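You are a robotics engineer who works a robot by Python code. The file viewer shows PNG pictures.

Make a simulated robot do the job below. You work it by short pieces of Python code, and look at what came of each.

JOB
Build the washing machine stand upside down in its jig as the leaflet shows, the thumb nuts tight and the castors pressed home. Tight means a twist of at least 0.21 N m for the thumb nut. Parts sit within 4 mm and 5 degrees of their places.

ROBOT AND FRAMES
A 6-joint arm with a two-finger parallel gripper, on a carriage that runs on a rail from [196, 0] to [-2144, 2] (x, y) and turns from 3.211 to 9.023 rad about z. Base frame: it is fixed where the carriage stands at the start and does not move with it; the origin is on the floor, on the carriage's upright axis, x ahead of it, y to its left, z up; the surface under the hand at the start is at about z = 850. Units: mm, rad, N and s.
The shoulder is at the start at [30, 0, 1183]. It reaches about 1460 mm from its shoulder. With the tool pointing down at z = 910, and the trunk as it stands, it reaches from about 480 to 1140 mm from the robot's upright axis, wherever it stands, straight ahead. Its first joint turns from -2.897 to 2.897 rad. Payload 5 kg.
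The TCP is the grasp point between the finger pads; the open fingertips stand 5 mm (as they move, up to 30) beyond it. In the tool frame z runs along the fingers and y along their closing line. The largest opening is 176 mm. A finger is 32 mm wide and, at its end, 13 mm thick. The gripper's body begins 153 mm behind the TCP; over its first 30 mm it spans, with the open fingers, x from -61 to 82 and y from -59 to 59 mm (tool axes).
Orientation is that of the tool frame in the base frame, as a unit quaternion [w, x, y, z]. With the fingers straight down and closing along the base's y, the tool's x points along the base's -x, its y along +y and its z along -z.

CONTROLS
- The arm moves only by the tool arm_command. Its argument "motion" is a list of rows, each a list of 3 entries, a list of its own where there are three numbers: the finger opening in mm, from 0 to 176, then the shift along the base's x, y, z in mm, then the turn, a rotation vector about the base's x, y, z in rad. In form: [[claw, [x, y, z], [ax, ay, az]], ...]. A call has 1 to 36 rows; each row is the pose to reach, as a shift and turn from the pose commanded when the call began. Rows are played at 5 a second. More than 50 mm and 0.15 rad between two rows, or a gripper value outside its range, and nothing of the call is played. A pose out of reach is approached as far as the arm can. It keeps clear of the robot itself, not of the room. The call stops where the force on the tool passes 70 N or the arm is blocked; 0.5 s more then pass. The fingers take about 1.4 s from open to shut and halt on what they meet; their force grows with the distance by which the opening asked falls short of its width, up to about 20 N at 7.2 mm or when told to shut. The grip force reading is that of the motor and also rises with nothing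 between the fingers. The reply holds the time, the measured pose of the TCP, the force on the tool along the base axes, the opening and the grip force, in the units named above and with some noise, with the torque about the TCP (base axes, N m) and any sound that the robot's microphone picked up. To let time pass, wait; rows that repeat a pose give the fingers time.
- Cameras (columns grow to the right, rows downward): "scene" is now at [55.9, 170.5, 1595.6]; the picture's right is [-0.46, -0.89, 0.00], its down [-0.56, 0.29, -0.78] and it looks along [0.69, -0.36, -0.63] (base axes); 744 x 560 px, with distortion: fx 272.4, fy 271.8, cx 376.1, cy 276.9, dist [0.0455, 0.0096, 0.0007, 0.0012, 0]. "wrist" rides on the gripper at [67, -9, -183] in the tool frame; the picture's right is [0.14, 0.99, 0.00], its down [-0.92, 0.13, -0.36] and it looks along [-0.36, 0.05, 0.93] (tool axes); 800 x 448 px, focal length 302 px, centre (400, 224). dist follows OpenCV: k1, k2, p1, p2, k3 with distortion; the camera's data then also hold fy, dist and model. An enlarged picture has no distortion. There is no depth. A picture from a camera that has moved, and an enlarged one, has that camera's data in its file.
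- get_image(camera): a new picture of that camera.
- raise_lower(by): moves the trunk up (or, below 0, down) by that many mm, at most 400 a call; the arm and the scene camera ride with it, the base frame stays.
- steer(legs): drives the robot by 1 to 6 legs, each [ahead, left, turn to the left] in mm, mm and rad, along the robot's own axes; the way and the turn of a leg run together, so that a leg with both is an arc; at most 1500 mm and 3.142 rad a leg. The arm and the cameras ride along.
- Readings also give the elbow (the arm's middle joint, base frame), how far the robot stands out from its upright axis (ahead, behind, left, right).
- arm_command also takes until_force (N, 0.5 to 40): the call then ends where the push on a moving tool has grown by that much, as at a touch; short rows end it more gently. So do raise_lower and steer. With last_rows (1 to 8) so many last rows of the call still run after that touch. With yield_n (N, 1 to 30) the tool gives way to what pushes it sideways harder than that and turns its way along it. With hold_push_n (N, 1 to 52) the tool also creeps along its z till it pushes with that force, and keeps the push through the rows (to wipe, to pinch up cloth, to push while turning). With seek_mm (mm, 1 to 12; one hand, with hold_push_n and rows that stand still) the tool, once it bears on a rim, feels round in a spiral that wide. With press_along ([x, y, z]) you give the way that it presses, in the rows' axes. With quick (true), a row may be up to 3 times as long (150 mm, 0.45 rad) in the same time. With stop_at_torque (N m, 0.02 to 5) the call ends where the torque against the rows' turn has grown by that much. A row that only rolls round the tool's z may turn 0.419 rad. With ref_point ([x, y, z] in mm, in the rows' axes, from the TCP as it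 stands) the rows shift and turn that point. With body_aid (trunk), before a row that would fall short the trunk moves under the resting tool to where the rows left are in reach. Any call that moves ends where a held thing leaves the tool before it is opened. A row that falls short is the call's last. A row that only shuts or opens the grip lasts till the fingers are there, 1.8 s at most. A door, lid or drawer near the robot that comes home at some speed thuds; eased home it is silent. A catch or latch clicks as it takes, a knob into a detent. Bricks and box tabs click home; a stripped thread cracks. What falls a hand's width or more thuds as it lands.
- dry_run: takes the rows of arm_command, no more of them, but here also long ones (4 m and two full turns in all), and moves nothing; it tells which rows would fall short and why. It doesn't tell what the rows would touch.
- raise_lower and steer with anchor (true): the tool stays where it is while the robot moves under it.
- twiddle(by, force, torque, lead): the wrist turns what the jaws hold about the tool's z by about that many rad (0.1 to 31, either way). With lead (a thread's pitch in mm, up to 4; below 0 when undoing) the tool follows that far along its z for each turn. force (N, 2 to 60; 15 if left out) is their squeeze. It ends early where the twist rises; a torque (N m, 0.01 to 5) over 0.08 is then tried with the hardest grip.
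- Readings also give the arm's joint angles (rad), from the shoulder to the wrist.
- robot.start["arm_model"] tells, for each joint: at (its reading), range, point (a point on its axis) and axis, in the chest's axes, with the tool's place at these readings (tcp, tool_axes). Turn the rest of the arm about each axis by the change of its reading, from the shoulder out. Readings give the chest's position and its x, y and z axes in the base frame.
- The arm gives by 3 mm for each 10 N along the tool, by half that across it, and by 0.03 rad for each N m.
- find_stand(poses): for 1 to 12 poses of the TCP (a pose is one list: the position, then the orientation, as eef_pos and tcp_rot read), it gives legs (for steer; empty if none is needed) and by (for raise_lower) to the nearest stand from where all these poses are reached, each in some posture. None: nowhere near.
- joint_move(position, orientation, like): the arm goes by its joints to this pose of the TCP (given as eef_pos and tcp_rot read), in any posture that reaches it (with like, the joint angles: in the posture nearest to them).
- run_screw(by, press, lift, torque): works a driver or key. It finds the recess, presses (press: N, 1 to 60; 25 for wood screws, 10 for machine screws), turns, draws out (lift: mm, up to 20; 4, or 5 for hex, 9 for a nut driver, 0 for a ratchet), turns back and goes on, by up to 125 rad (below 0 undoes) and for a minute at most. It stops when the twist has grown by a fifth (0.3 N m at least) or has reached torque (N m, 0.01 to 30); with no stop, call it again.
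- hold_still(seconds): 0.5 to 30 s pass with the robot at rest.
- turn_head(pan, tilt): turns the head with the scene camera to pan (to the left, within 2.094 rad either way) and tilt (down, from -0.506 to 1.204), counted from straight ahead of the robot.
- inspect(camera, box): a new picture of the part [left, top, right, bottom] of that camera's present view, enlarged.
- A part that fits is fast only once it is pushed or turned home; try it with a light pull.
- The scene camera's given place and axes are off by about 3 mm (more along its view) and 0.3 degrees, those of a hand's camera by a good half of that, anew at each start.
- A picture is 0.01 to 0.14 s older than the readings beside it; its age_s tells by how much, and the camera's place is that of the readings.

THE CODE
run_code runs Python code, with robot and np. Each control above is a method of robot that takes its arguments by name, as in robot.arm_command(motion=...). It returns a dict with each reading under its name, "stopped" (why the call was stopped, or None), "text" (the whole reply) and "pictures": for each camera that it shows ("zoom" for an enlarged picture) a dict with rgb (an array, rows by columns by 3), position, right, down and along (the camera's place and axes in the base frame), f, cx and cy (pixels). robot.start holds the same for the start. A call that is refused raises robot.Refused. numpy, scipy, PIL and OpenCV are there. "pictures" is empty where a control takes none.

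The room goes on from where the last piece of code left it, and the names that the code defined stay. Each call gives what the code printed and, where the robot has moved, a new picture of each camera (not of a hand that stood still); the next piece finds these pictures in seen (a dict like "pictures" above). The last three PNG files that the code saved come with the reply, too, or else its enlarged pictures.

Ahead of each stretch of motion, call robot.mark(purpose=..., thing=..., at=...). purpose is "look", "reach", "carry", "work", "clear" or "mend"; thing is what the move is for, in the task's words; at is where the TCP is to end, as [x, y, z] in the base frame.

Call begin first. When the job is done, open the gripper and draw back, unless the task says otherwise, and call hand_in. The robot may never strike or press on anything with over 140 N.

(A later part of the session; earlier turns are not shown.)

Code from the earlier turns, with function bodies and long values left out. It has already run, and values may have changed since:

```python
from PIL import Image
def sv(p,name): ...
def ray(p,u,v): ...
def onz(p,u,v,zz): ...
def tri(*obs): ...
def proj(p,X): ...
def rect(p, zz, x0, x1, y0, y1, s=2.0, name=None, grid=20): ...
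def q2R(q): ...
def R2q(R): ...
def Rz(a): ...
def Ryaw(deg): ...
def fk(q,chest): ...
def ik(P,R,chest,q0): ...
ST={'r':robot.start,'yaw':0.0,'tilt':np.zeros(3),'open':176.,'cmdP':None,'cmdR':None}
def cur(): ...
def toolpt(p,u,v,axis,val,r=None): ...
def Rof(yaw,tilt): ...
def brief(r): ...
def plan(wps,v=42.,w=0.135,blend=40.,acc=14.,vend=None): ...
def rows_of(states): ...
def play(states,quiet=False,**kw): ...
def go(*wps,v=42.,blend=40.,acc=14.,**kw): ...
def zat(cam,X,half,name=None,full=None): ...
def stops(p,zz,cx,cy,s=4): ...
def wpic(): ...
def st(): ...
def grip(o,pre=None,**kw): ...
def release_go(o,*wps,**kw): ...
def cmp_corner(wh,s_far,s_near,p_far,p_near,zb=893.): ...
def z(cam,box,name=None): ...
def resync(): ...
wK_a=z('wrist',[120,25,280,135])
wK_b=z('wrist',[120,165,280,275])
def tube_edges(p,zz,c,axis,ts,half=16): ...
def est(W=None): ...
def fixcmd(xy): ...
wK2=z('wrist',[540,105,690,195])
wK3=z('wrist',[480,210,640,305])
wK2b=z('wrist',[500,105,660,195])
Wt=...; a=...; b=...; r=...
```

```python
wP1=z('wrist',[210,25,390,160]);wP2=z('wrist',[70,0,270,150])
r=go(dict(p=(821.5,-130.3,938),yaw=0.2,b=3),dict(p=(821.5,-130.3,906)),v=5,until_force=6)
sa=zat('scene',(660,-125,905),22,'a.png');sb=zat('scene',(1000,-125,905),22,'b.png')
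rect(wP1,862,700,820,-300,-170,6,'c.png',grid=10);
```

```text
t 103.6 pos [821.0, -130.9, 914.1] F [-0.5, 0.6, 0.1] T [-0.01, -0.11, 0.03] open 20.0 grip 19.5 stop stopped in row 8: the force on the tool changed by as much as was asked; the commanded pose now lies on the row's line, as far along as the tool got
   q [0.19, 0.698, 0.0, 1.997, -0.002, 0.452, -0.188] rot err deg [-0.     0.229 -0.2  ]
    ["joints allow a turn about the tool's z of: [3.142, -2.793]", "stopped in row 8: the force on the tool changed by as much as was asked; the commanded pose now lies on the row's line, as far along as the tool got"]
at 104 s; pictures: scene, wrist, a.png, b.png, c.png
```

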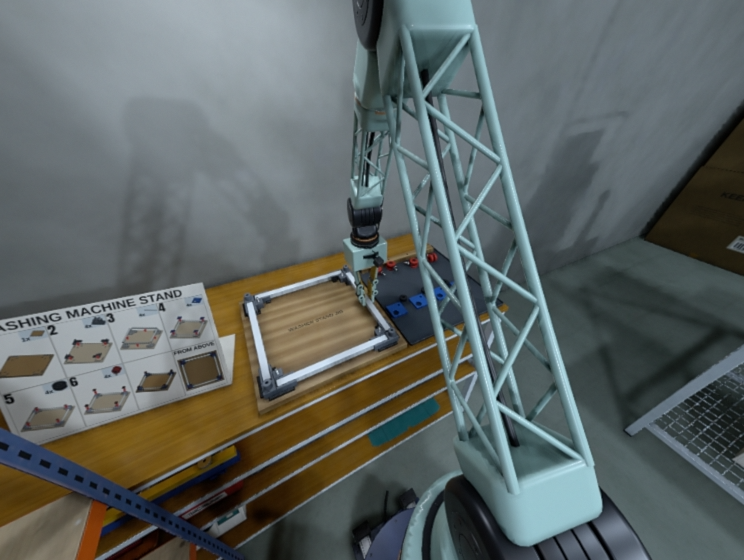

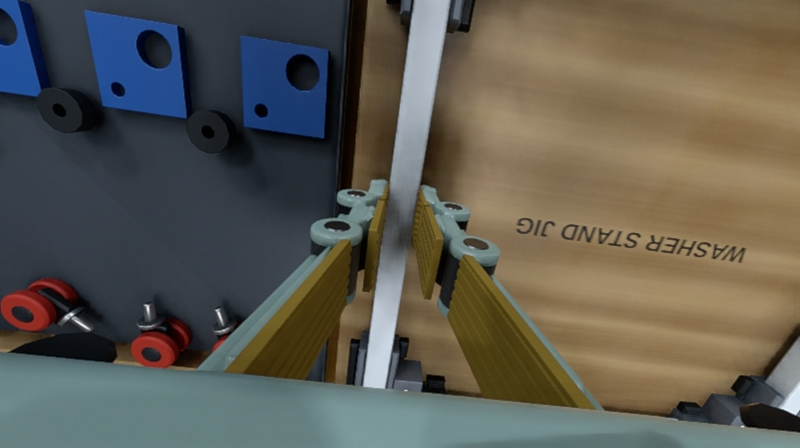

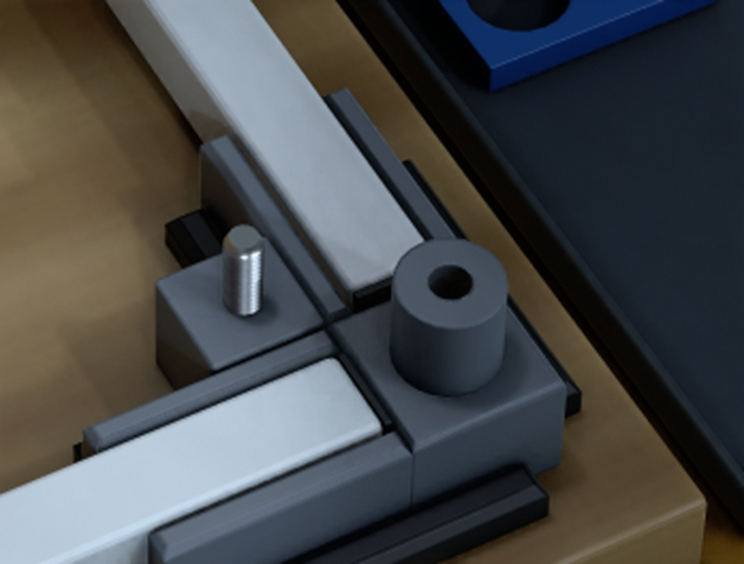

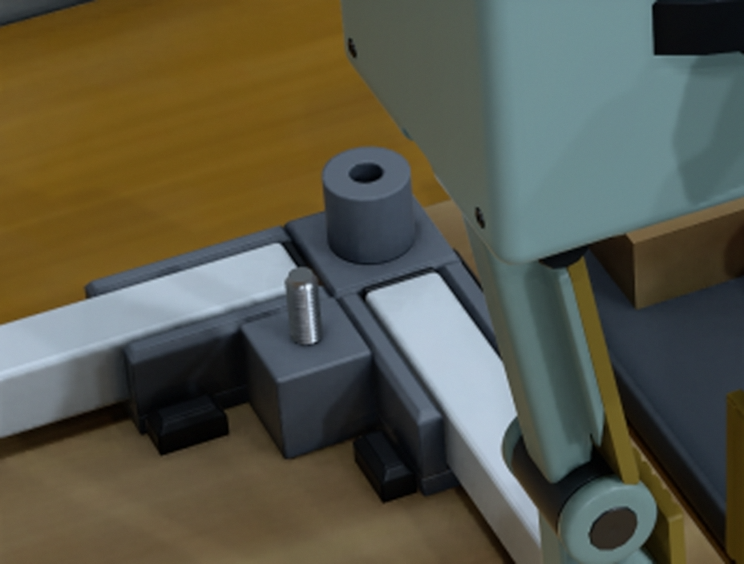

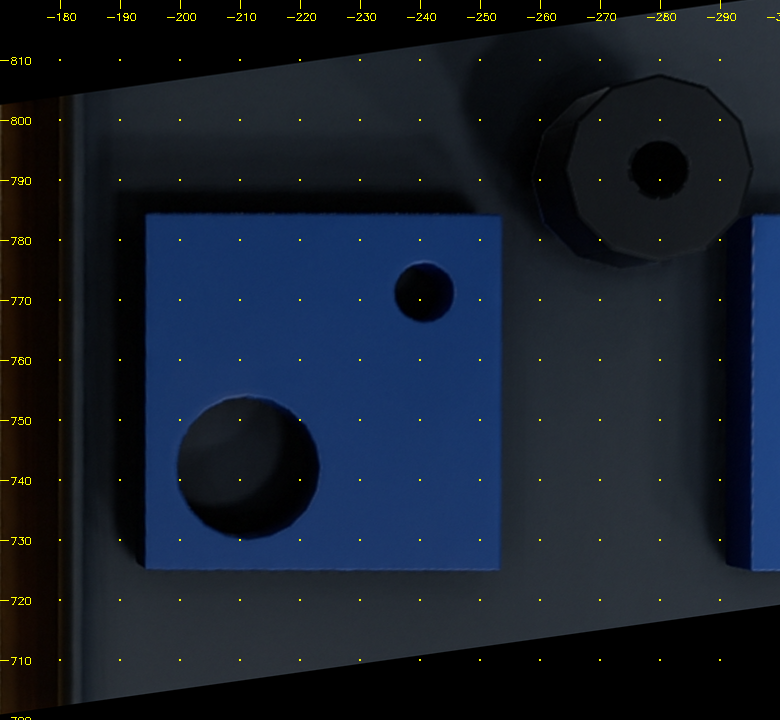

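```python
fixcmd((821.5,-130.3))
robot.mark(purpose='reach',thing='plate 1',at=[755,-224.5,886])
r=release_go(34,dict(d=(0,0,44),b=20,v=25),dict(p=(755,-224.5,950),yaw=90,o=72,b=20),dict(p=(755,-224.5,898),v=16))
wp=z('wrist',[300,140,500,290]);print(est())
rect(wp,863,700,820,-290,-160,6,'a.png',grid=10);
sa=zat('scene',(755,-224,870),30,'b.png')
```

```text
t 108.3 pos [754.5, -224.9, 897.6] F [0.3, 1.5, -0.3] T [0.02, 0.0, 0.04] open 70.8 grip 0.0 stop None
   q [0.349, 0.691, 0.0, 2.089, -0.002, 0.367, -1.915] rot err deg [-0.081  0.405  0.   ]
    ["joints allow a turn about the tool's z of: [4.887, -1.047]"]
[ 754.103 -224.379  896.687]
at 108 s; pictures: scene, wrist, a.png, b.png
```

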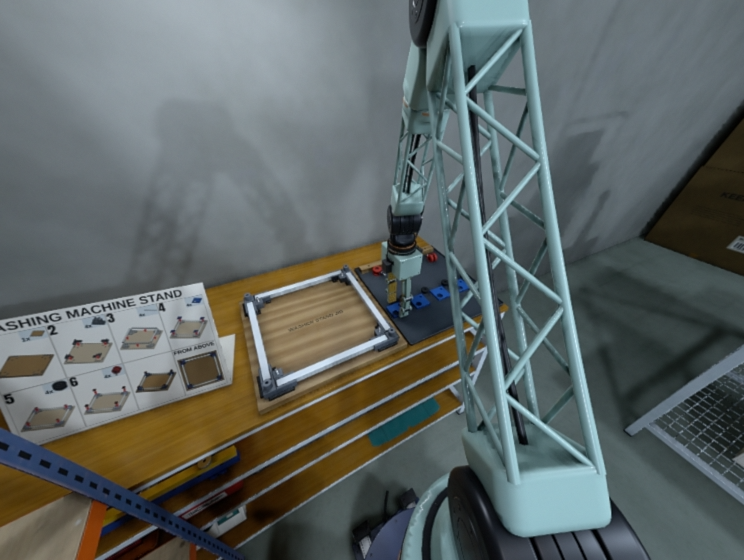

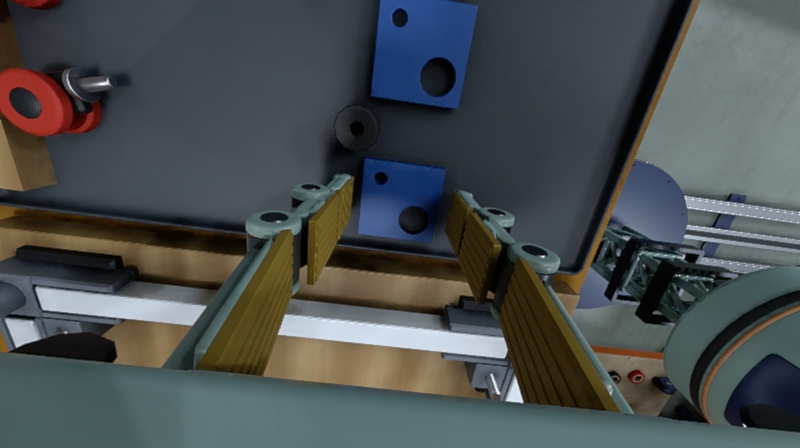

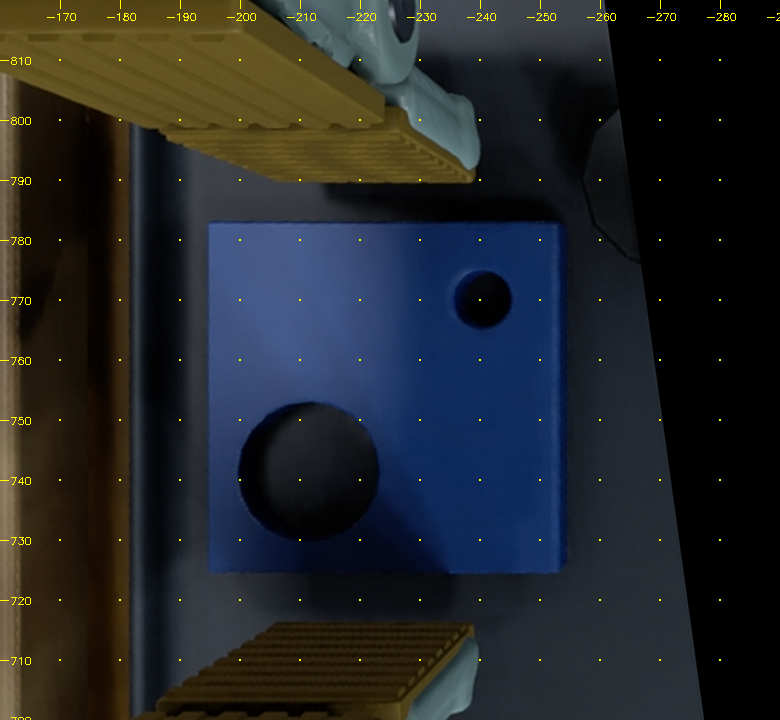

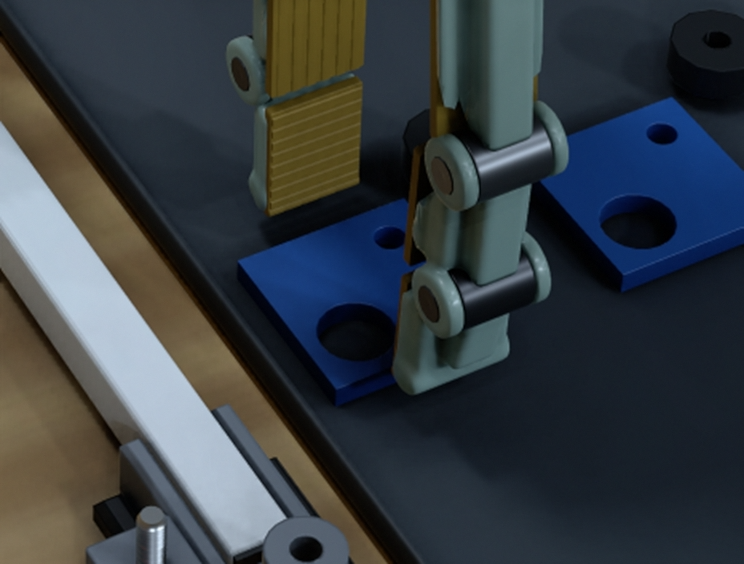

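```python
r=go(dict(p=(755,-224.5,878)),v=3,until_force=3)
e=est();print(e)
if r['stopped']:
    fixcmd((755,-224.5))
    r=grip(0,pre=[dict(d=(0,0,1.2),o=66)]);e0=est();print(e0)
    wp=z('wrist',[300,140,500,290],'a.png');sa=zat('scene',(755,-224,870),30,'b.png')
```

```text
t 110.2 pos [753.2, -226.1, 885.0] F [0.2, 0.6, 0.5] T [-0.01, 0.0, -0.01] open 70.8 grip 0.1 stop stopped in row 7: the force on the tool changed by as much as was asked; the commanded pose now lies on the row's line, as far along as the tool got
   q [0.353, 0.71, 0.0, 2.093, -0.003, 0.342, -1.916] rot err deg [-0.081  0.243  0.   ]
    ["joints allow a turn about the tool's z of: [4.887, -1.047]", "stopped in row 7: the force on the tool changed by as much as was asked; the commanded pose now lies on the row's line, as far along as the tool got"]
[ 753.612 -226.029  884.273]
t 111.3 pos [754.9, -224.2, 885.5] F [-0.3, -0.9, -0.3] T [-0.03, 0.01, 0.0] open 58.9 grip 19.7 stop None
   q [0.351, 0.71, 0.0, 2.091, -0.005, 0.346, -1.911] rot err deg [ 0.     0.324 -0.162]
    ["joints allow a turn about the tool's z of: [4.887, -1.047]"]
[ 754.877 -224.337  885.627]
at 111 s; pictures: scene, wrist, a.png, b.png
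```

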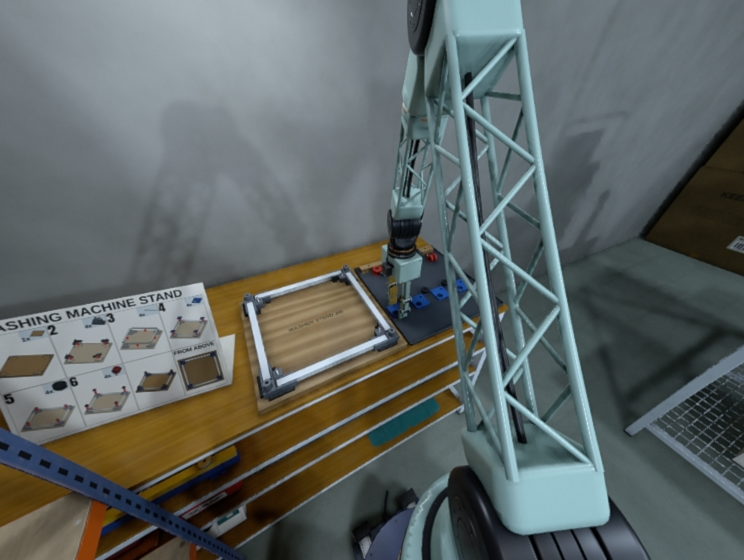

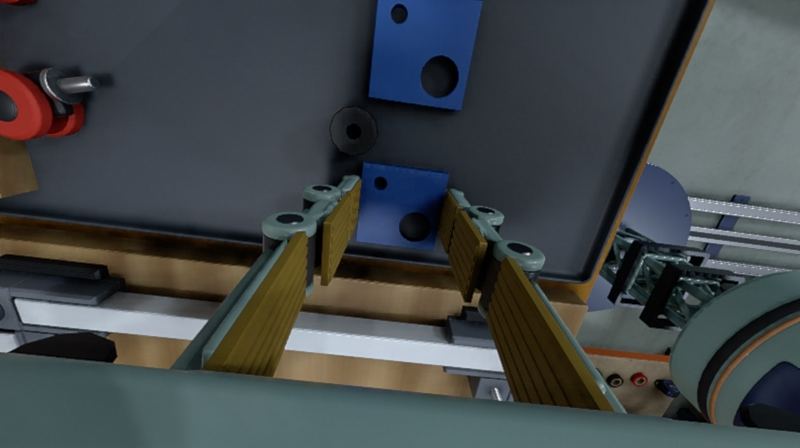

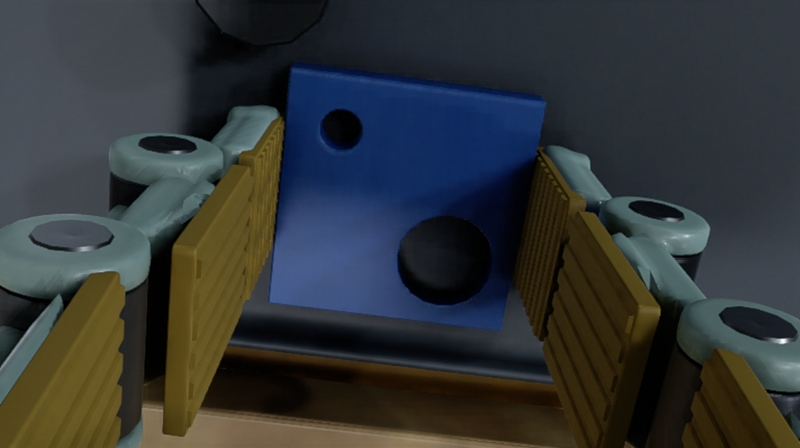

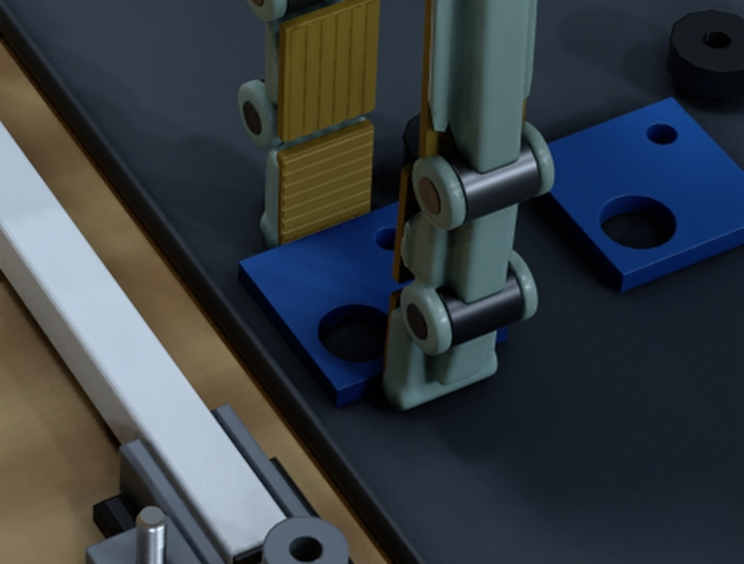

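```python
robot.mark(purpose='carry',thing='plate 1',at=[1005.5,237.6,932])
r=go(dict(d=(0,0,85),b=25,v=22),dict(p=(975,180,975),yaw=0,b=30),dict(p=(1006,237.4,972),b=12),dict(p=(1006,237.4,958),v=10),acc=10)
wp=z('wrist',[330,150,480,260],'a.png');sa=zat('scene',(1005,238,920),20,'b.png');e=est();print(e)
```

```text
t 115.8 pos [1004.3, 237.9, 960.9] F [0.4, -0.3, -0.1] T [0.04, 0.0, -0.01] open 58.9 grip 19.3 stop None
   q [-0.265, 0.853, 0.0, 1.456, 0.002, 0.831, 0.272] rot err deg [ 0.115 -0.115 -0.458]
    ["joints allow a turn about the tool's z of: [2.618, -3.142]"]
[1004.269  236.964  959.876]
at 116 s; pictures: scene, wrist, a.png, b.png
```

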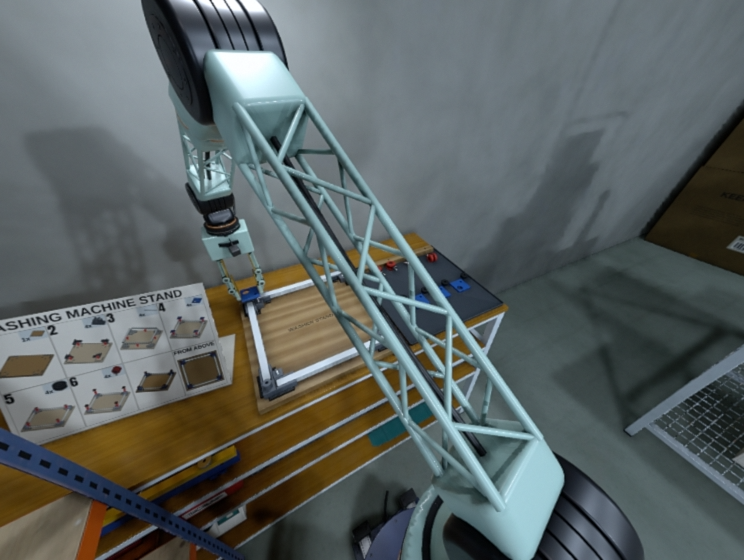

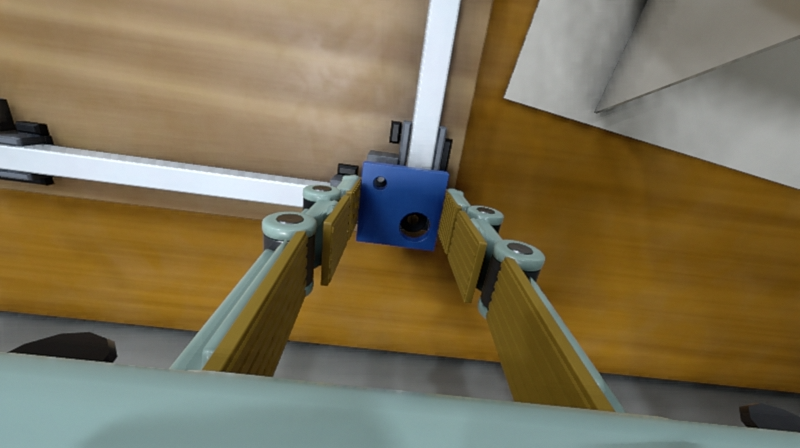

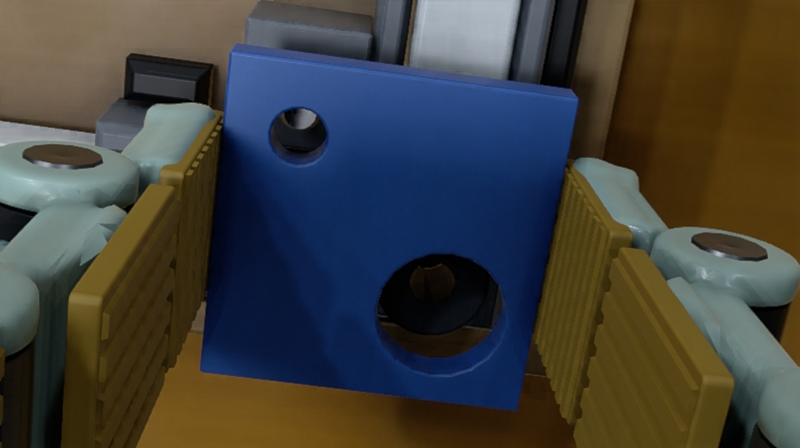

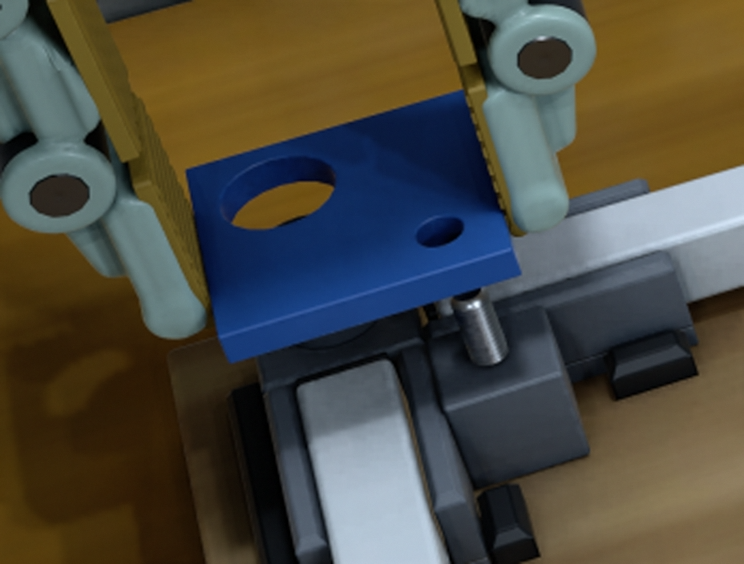

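```python
def bright(p,name,g=0.55):
    Image.fromarray((255*(np.asarray(p['rgb'])/255.)**g).astype(np.uint8)).save(name)
bright(wp,'a.png')
for zz in (935,937,939):
    c=[onz(wp,*uv,zz) for uv in [(232,52),(578,98),(518,410),(201,371)]]
    print(zz,[round(np.linalg.norm(c[i]-c[(i+1)%4]),2) for i in range(4)],np.mean(c,0),np.degrees(np.arctan2(*(c[3]-c[0]+c[2]-c[1])[[1,0]])))
zp=936.5
print('holes',onz(wp,441,313,zp),onz(wp,298,136,zp),'boss',onz(wp,433,281,zp-13.5),'stud',onz(wp,300,114,zp-13.5))
print('scene holes',onz(sa,277,193,zp),onz(sa,440,231,zp),'stud base',onz(sa,488,353,zp-33.5), 'thick',onz(sa,226,335,zp),onz(sa,229,363,zp-6),onz(sa,229,363,zp-8))
print('stud block wrist',onz(wp,247,19,zp-33.5),onz(wp,374,36,zp-33.5))
```

```text
935 [np.float64(58.85), np.float64(59.34), np.float64(59.38), np.float64(59.12)] [1005.161  237.355  935.   ] -0.21471573016196835
937 [np.float64(58.28), np.float64(58.76), np.float64(58.81), np.float64(58.54)] [1004.5    237.257  937.   ] -0.2147157301619378
939 [np.float64(57.71), np.float64(58.19), np.float64(58.23), np.float64(57.97)] [1003.838  237.159  939.   ] -0.21471573016196227
holes [1016.873  249.568  936.5  ] [987.954 220.572 936.5  ] boss [1015.869  248.555  923.   ] stud [987.251 220.057 923.   ]
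scene holes [1024.513  250.153  936.5  ] [995.613 220.726 936.5  ] stud base [992.013 220.125 903.   ] thick [982.749 265.448 936.5  ] [980.98  266.801 930.5  ] [983.436 267.09  928.5  ]
stud block wrist [974.891 207.363 903.   ] [974.894 231.858 903.   ]
at 116 s; pictures: a.png
```

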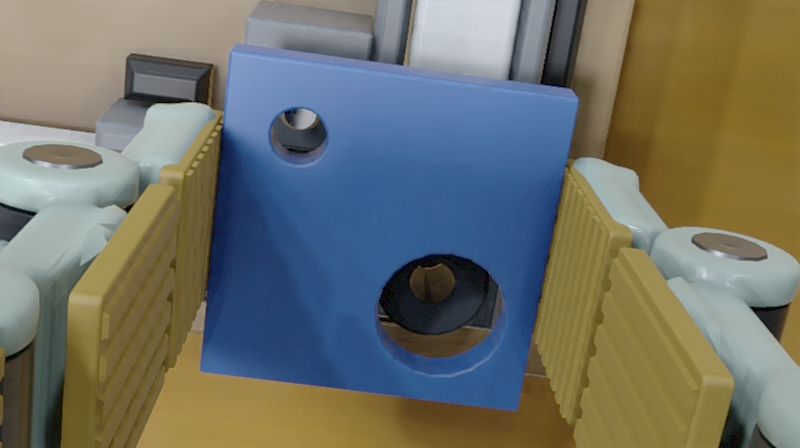

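```python
r=go(dict(p=(1006,236.6,954),b=2),dict(p=(1006,236.6,926)),v=4,until_force=4)
wp=z('wrist',[330,150,480,260]);bright(wp,'a.png');sa=zat('scene',(1005,238,910),20,'b.png');e=est();print(e)
```

```text
t 118.1 pos [1004.3, 236.5, 930.2] F [-0.2, 0.0, 0.7] T [0.04, 0.04, 0.01] open 58.9 grip 19.7 stop stopped in row 9: the force on the tool changed by as much as was asked; the commanded pose now lies on the row's line, as far along as the tool got
   q [-0.264, 0.883, 0.0, 1.463, 0.002, 0.798, 0.271] rot err deg [ 0.115  0.    -0.458]
    ["joints allow a turn about the tool's z of: [2.618, -3.142]", "stopped in row 9: the force on the tool changed by as much as was asked; the commanded pose now lies on the row's line, as far along as the tool got"]
[1005.186  235.665  930.609]
at 118 s; pictures: scene, wrist, a.png, b.png
```

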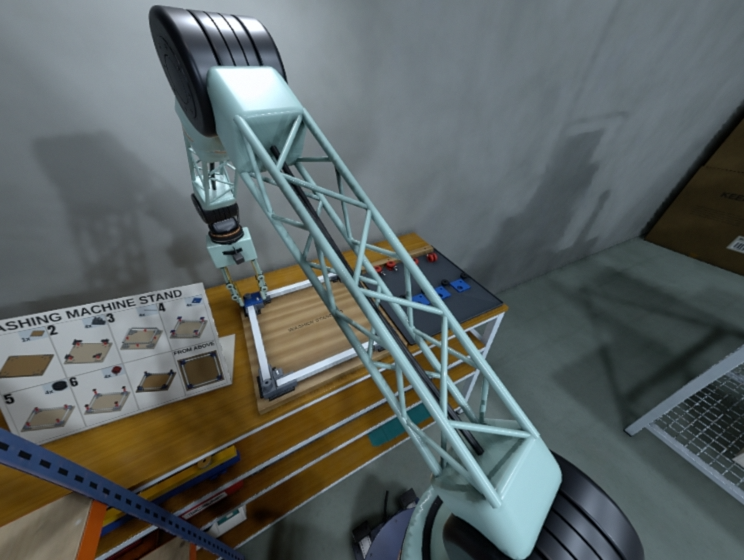

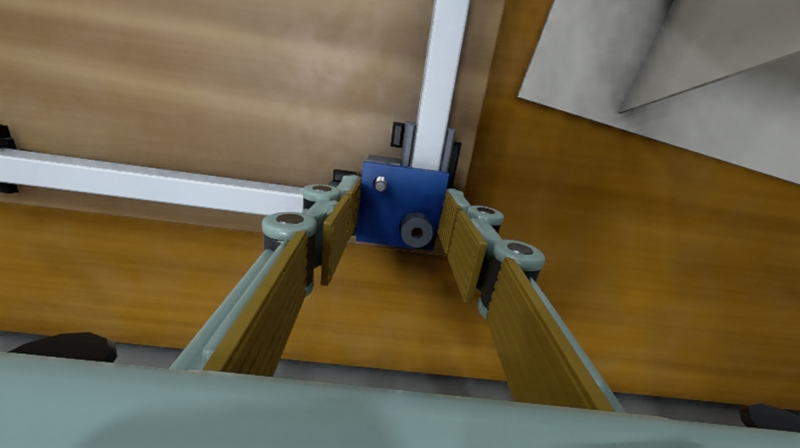

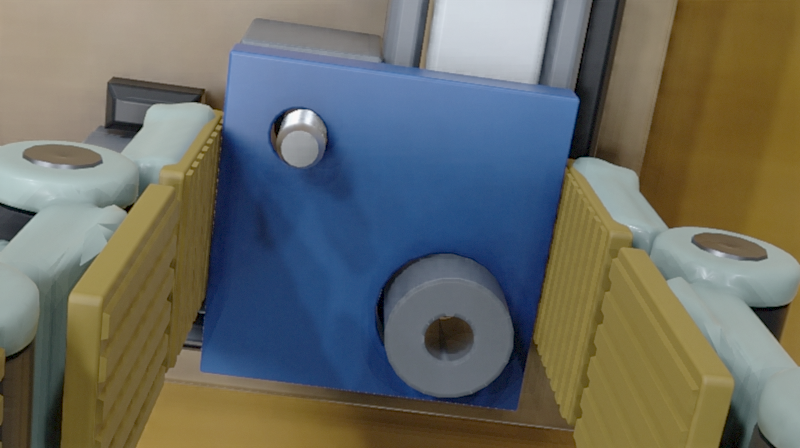

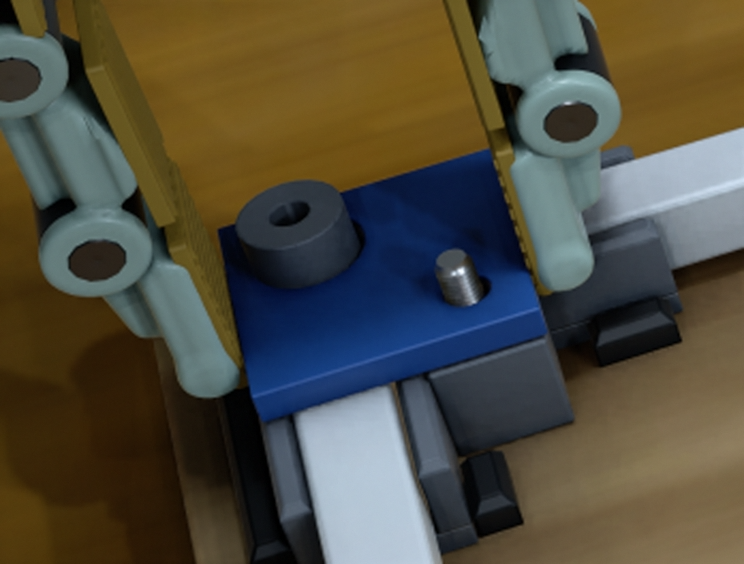

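```python
print('boss top over plate',[ (zz,onz(wp,448,337,zz)[:2]) for zz in (918,920,922)],onz(wp,441,313,908),'stud',onz(wp,300,148,920),onz(wp,298,136,908))
sFL=sa;wFL=wp
fixcmd((1006,236.6))
robot.mark(purpose='reach',thing='plate 2',at=[754.5,-324,885.5])
r=release_go(72,dict(d=(0,0,38),b=15,v=25),dict(p=(975,170,970),yaw=0,b=30),dict(p=(755,-324,955),yaw=-90,b=30),dict(p=(755,-324,900),v=20,b=5),dict(p=(755,-324,886),v=6))
wp=z('wrist',[300,140,500,290]);e=est();print(e)
rect(wp,863,700,820,-390,-260,6,'a.png',grid=10);
```

```text
boss top over plate [(918, array([1019.278,  249.074])), (920, array([1018.459,  248.838])), (922, array([1017.64 ,  248.603]))] [1018.898  248.28   908.   ] stud [988.904 220.092 920.   ] [989.951 219.157 908.   ]
t 123.6 pos [755.4, -325.7, 887.4] F [-0.1, 0.1, 0.3] T [0.01, -0.04, 0.03] open 71.6 grip 0.1 stop None
   q [0.487, 0.737, 0.0, 2.002, 0.0, 0.401, 1.086] rot err deg [-0.162 -0.162 -0.   ]
    ["joints allow a turn about the tool's z of: [1.92, -4.014]"]
[ 754.809 -324.809  887.108]
at 124 s; pictures: scene, wrist, a.png
```

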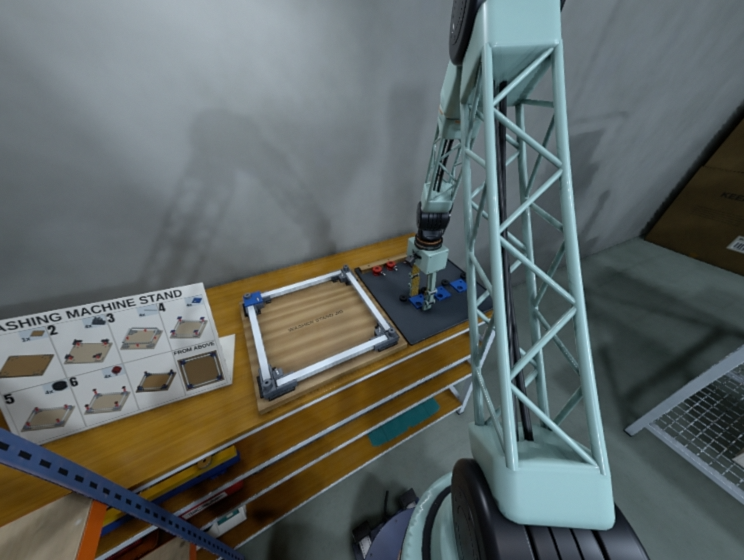

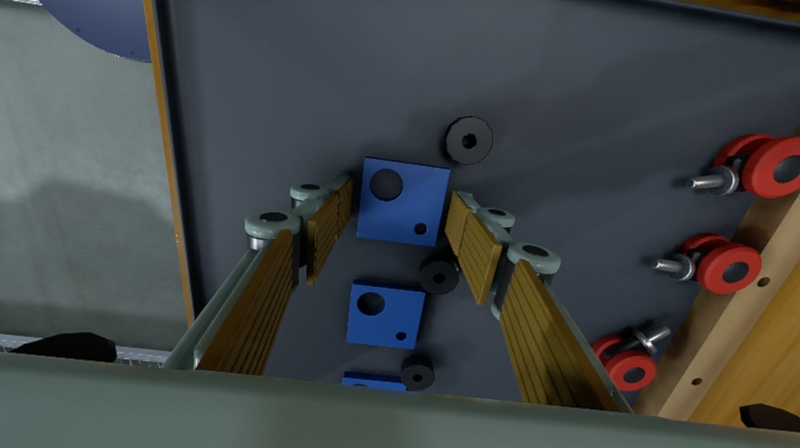

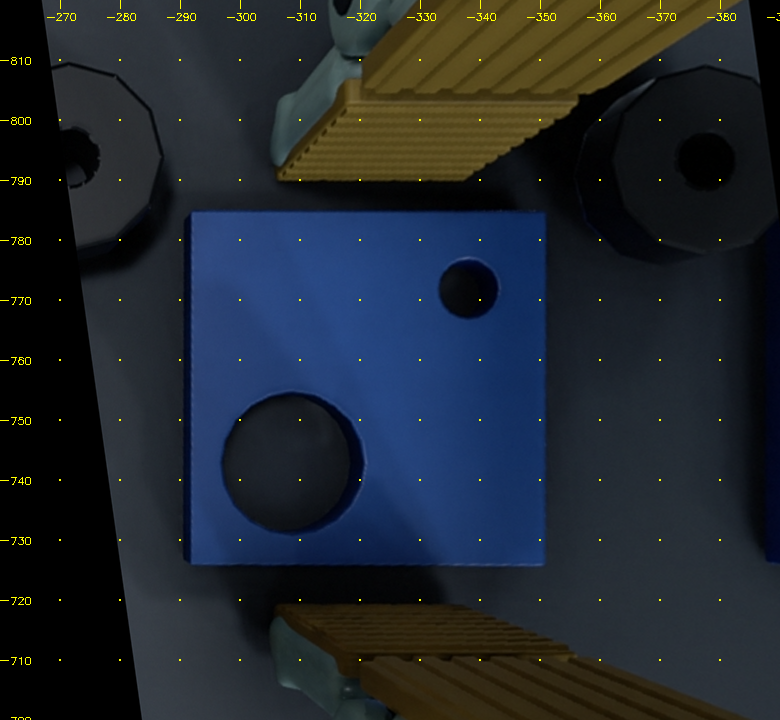

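```python
r=grip(0,pre=[dict(d=(0.5,2.3,-1.3),o=66)]);e0=est();print(e0)
if 56<r['opening']<61:
    robot.mark(purpose='carry',thing='plate 2',at=[651,-118.5,931])
    r=go(dict(d=(0,0,84),b=25,v=22),dict(p=(652.2,-118.5,972),yaw=0.4,b=14),dict(p=(652.2,-118.5,956),v=10),acc=10)
    wp=z('wrist',[330,150,480,260]);bright(wp,'a.png');sa=zat('scene',(651,-118,920),20,'b.png');e=est();print(e)
```

```text
t 124.8 pos [753.8, -322.7, 885.1] F [1.2, 0.0, 0.3] T [0.0, -0.04, -0.01] open 58.7 grip 19.4 stop None
   q [0.483, 0.737, 0.0, 2.004, 0.0, 0.396, 1.089] rot err deg [-0.162 -0.162 -0.   ]
    ["joints allow a turn about the tool's z of: [1.92, -4.014]"]
[ 754.209 -322.709  884.708]
t 126.6 pos [747.5, -304.1, 969.7] F [0.2, 0.1, 0.7] T [-0.16, -0.02, 0.01] open 0.0 grip 14.4 stop stopped in row 7: the held thing left the tool; the commanded pose is now the measured one
   q [0.466, 0.609, 0.0, 2.018, -0.002, 0.51, 0.979] rot err deg [  0.001  -0.251 -83.181]
    ["joints allow a turn about the tool's z of: [1.92, -4.014]", 'stopped in row 7: the held thing left the tool; the commanded pose is now the measured one']
[ 746.698 -304.511  969.513]
at 127 s; pictures: scene, wrist, a.png, b.png
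```

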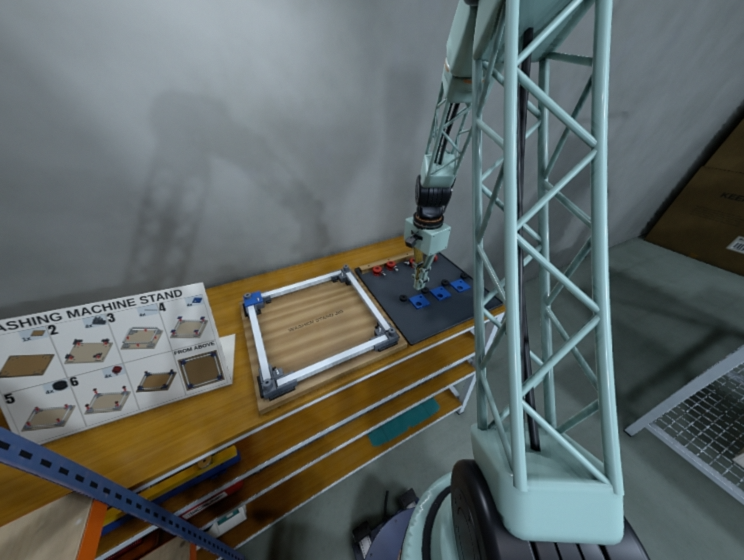

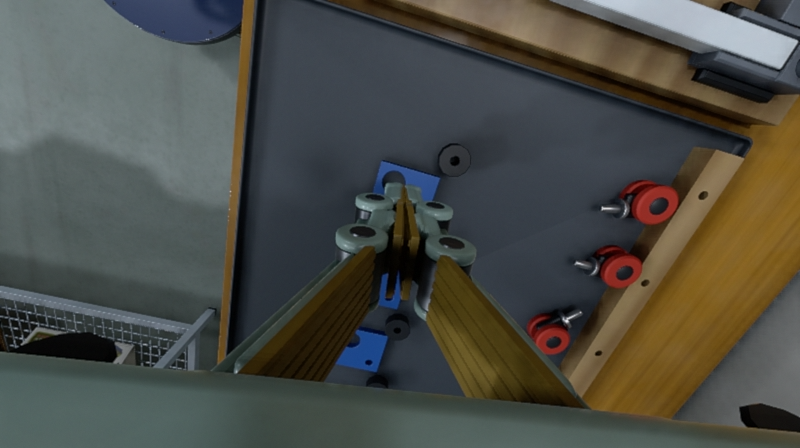

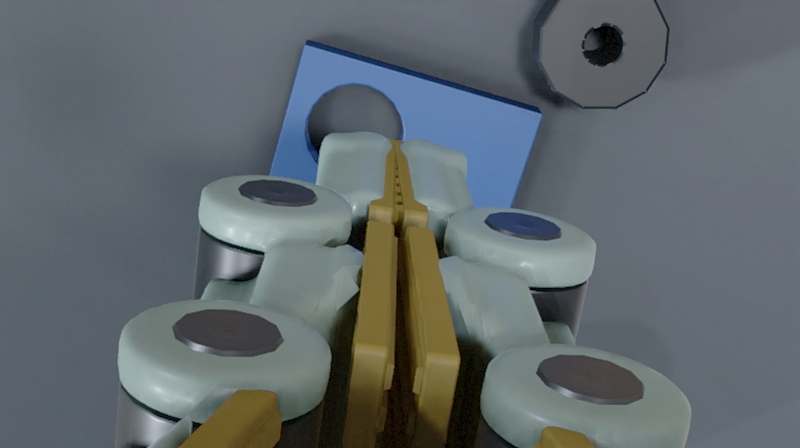

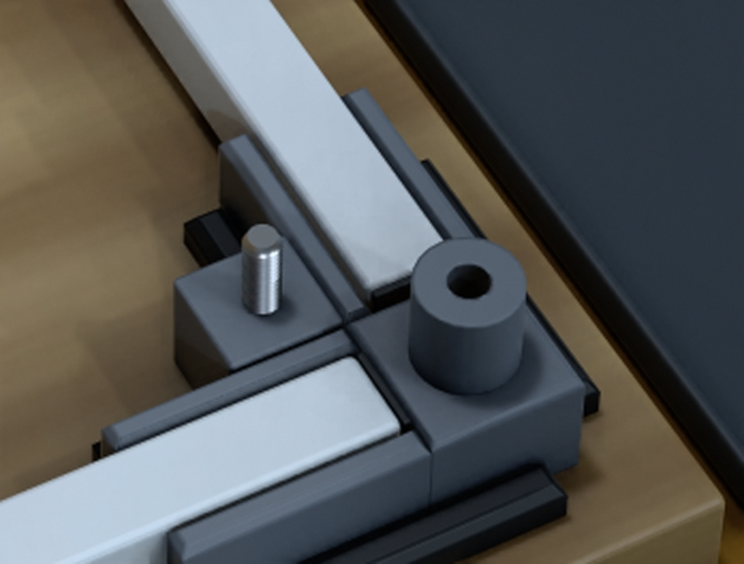

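```python
print(onz(wp,307,40,855.5),onz(wp,541,109,855.5),onz(wp,305,46,863),onz(wp,540,114,863),onz(wp,355,130,863))
sa=zat('scene',(755,-324,870),24,'b.png');rect(sa,863,700,820,-390,-260,6,'c.png',grid=10);
print(ST['r']['text'])
```

```text
[ 725.046 -291.422  855.5  ] [ 784.265 -292.601  855.5  ] [ 725.008 -291.571  863.   ] [ 782.986 -292.46   863.   ] [ 741.407 -307.825  863.   ]
clock: 126.6
eef_pos: [747.5, -304.1, 969.7]
tcp_rot: [0.002, 0.661, 0.75, 0.0]
contact_force: [0.2, 0.1, 0.7]
wrist_torque: [-0.16, -0.02, 0.01]
opening: 0.0
grip_force: 14.4
joint angles: [0.466, 0.609, 0.0, 2.018, -0.002, 0.51, 0.979]
elbow: [507.2, -184.2, 1689.3]
joints allow a turn about the tool's z of: [1.92, -4.014]
trunk travel left (down, up): [-150.0, 200.0]
robot x, y, heading: [107.8, -1.8, 0.002]
stands out: [707.0, 2483.0, 359.0, 370.0]
chest position: [107.6, 1.0, 1183.3]
chest axes: [[1.0, 0.0015, 0.0003], [-0.0015, 1.0, -0.0005], [-0.0003, 0.0005, 1.0]]
head pan, tilt: [-0.48, 0.682]
stopped in row 7: the held thing left the tool; the commanded pose is now the measured one
at 127 s; pictures: b.png, c.png
```

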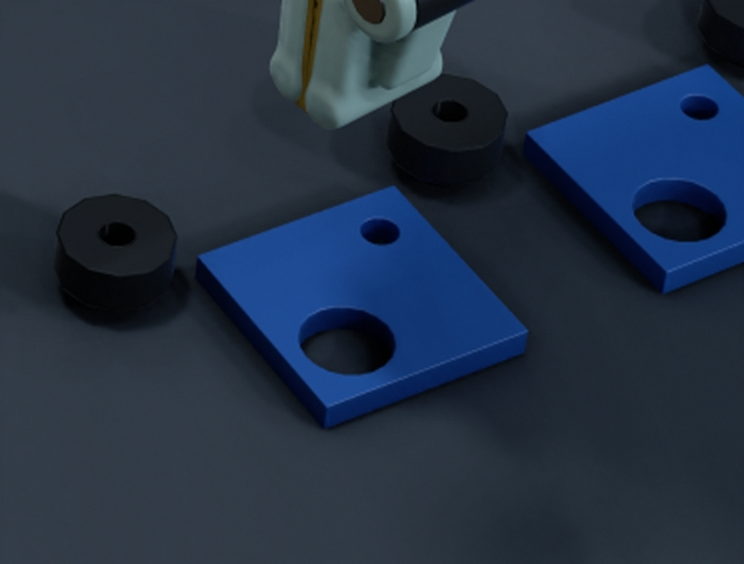

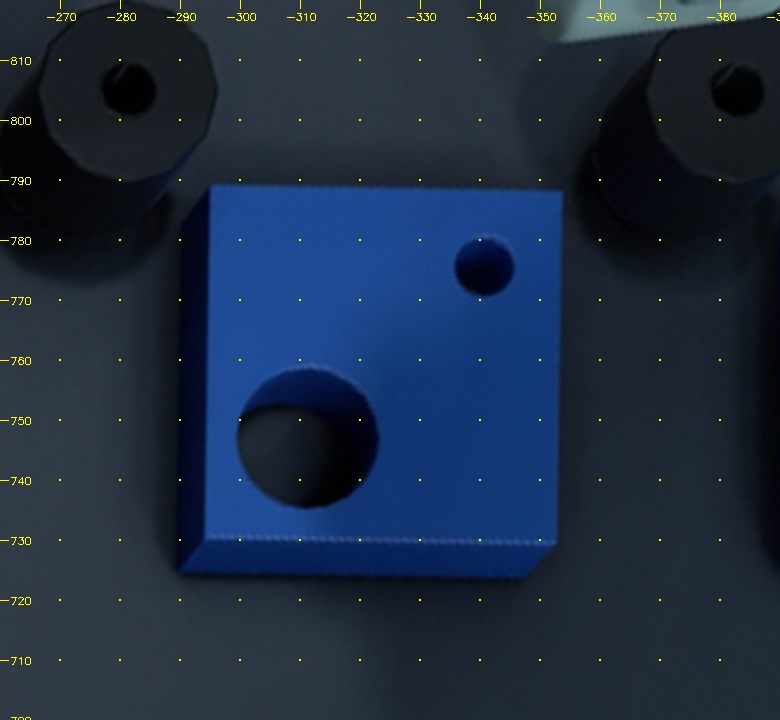

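```python
resync(); ST['cmdP']=est(); ST['open']=0.
robot.mark(purpose='mend',thing='plate 2',at=[754.5,-322,885])
r=go(dict(p=(755,-322,925),yaw=-91,o=72,b=15),dict(p=(755,-322,897),v=14,b=4),dict(p=(755,-322,886),v=5),v=18)
print(est());wp=z('wrist',[300,140,500,290]);rect(wp,863,700,820,-390,-260,6,'c.png',grid=10);sa=zat('scene',(755,-324,870),24,'b.png')
```

```text
resync [ 747.5 -304.1  969.7] -82.78183229348625
t 128.7 pos [756.0, -321.7, 885.9] F [0.0, 0.0, -0.6] T [-0.01, -0.01, -0.02] open 72.1 grip 0.0 stop None
   q [0.483, 0.737, 0.0, 2.004, 0.005, 0.398, 1.096] rot err deg [-0.083 -0.242  0.19 ]
    ["joints allow a turn about the tool's z of: [1.92, -4.014]"]
[ 755.613 -322.392  885.716]
at 129 s; pictures: scene, wrist, c.png, b.png
```

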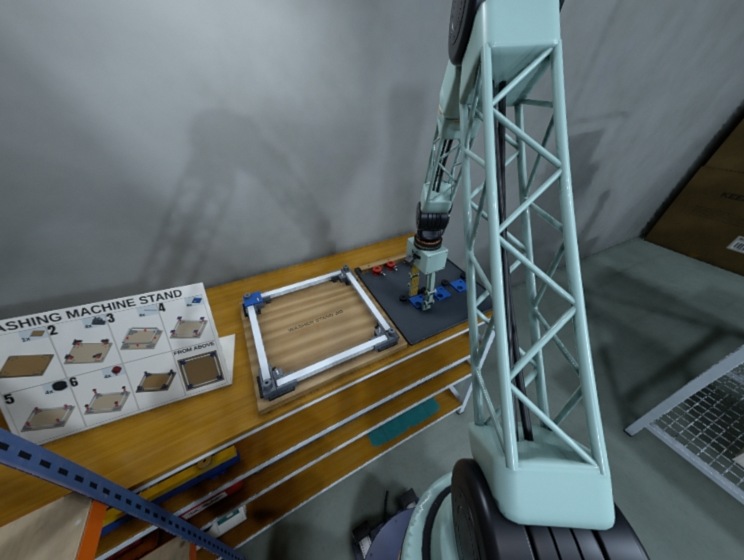

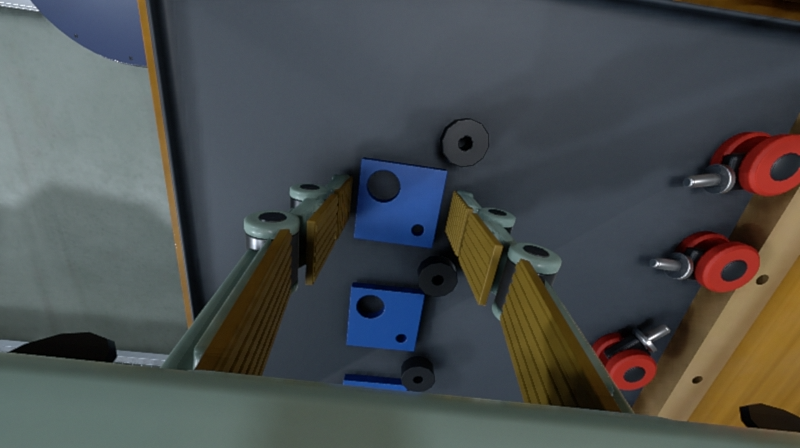

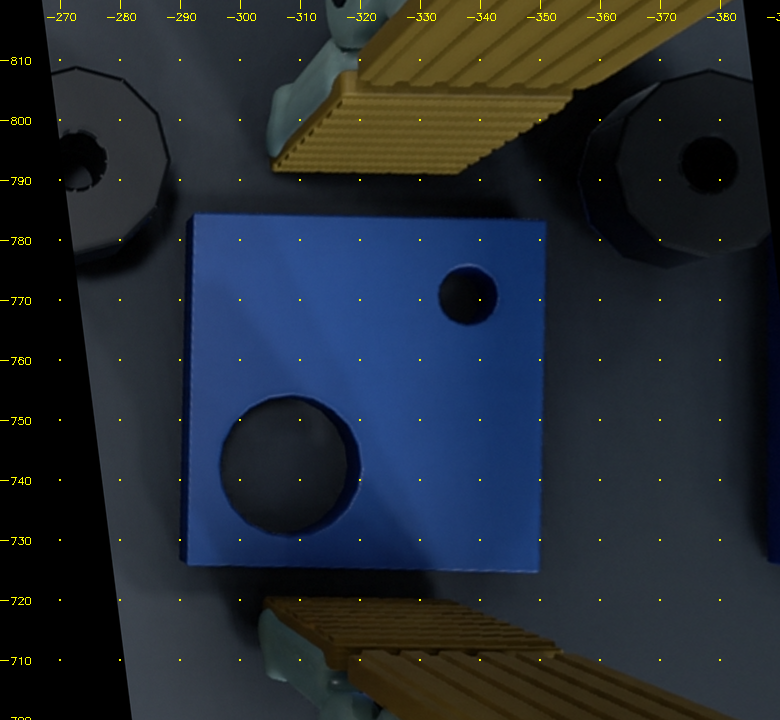

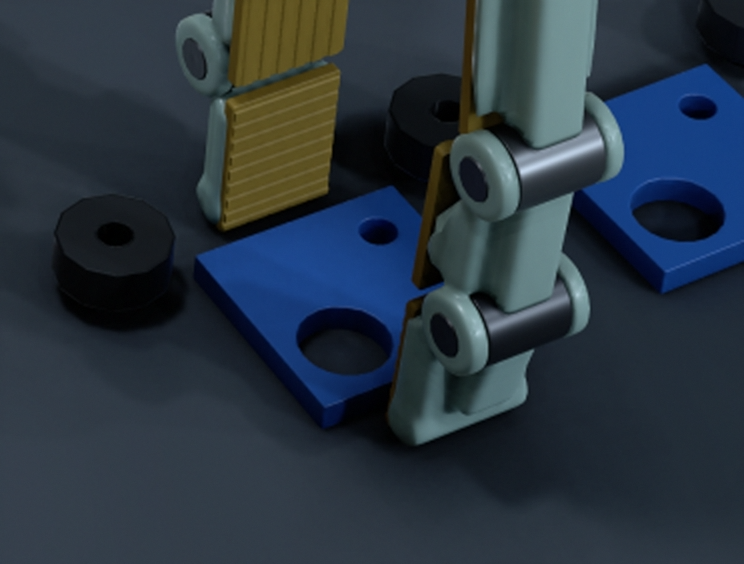

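```python
r=grip(0,pre=[dict(d=(-0.7,0.5,-0.6),o=66)]);e0=est();print(e0)
wp=z('wrist',[330,150,480,260]);bright(wp,'a.png');sa=zat('scene',(755,-324,870),18,'b.png')
```

```text
t 129.8 pos [755.1, -321.1, 884.4] F [0.1, 0.6, -0.7] T [0.01, 0.0, 0.01] open 58.5 grip 19.7 stop None
   q [0.483, 0.737, 0.0, 2.005, 0.007, 0.394, 1.096] rot err deg [-0.083 -0.242  0.271]
    ["joints allow a turn about the tool's z of: [1.92, -4.014]"]
[ 754.711 -322.036  884.666]
at 130 s; pictures: scene, wrist, a.png, b.png
```

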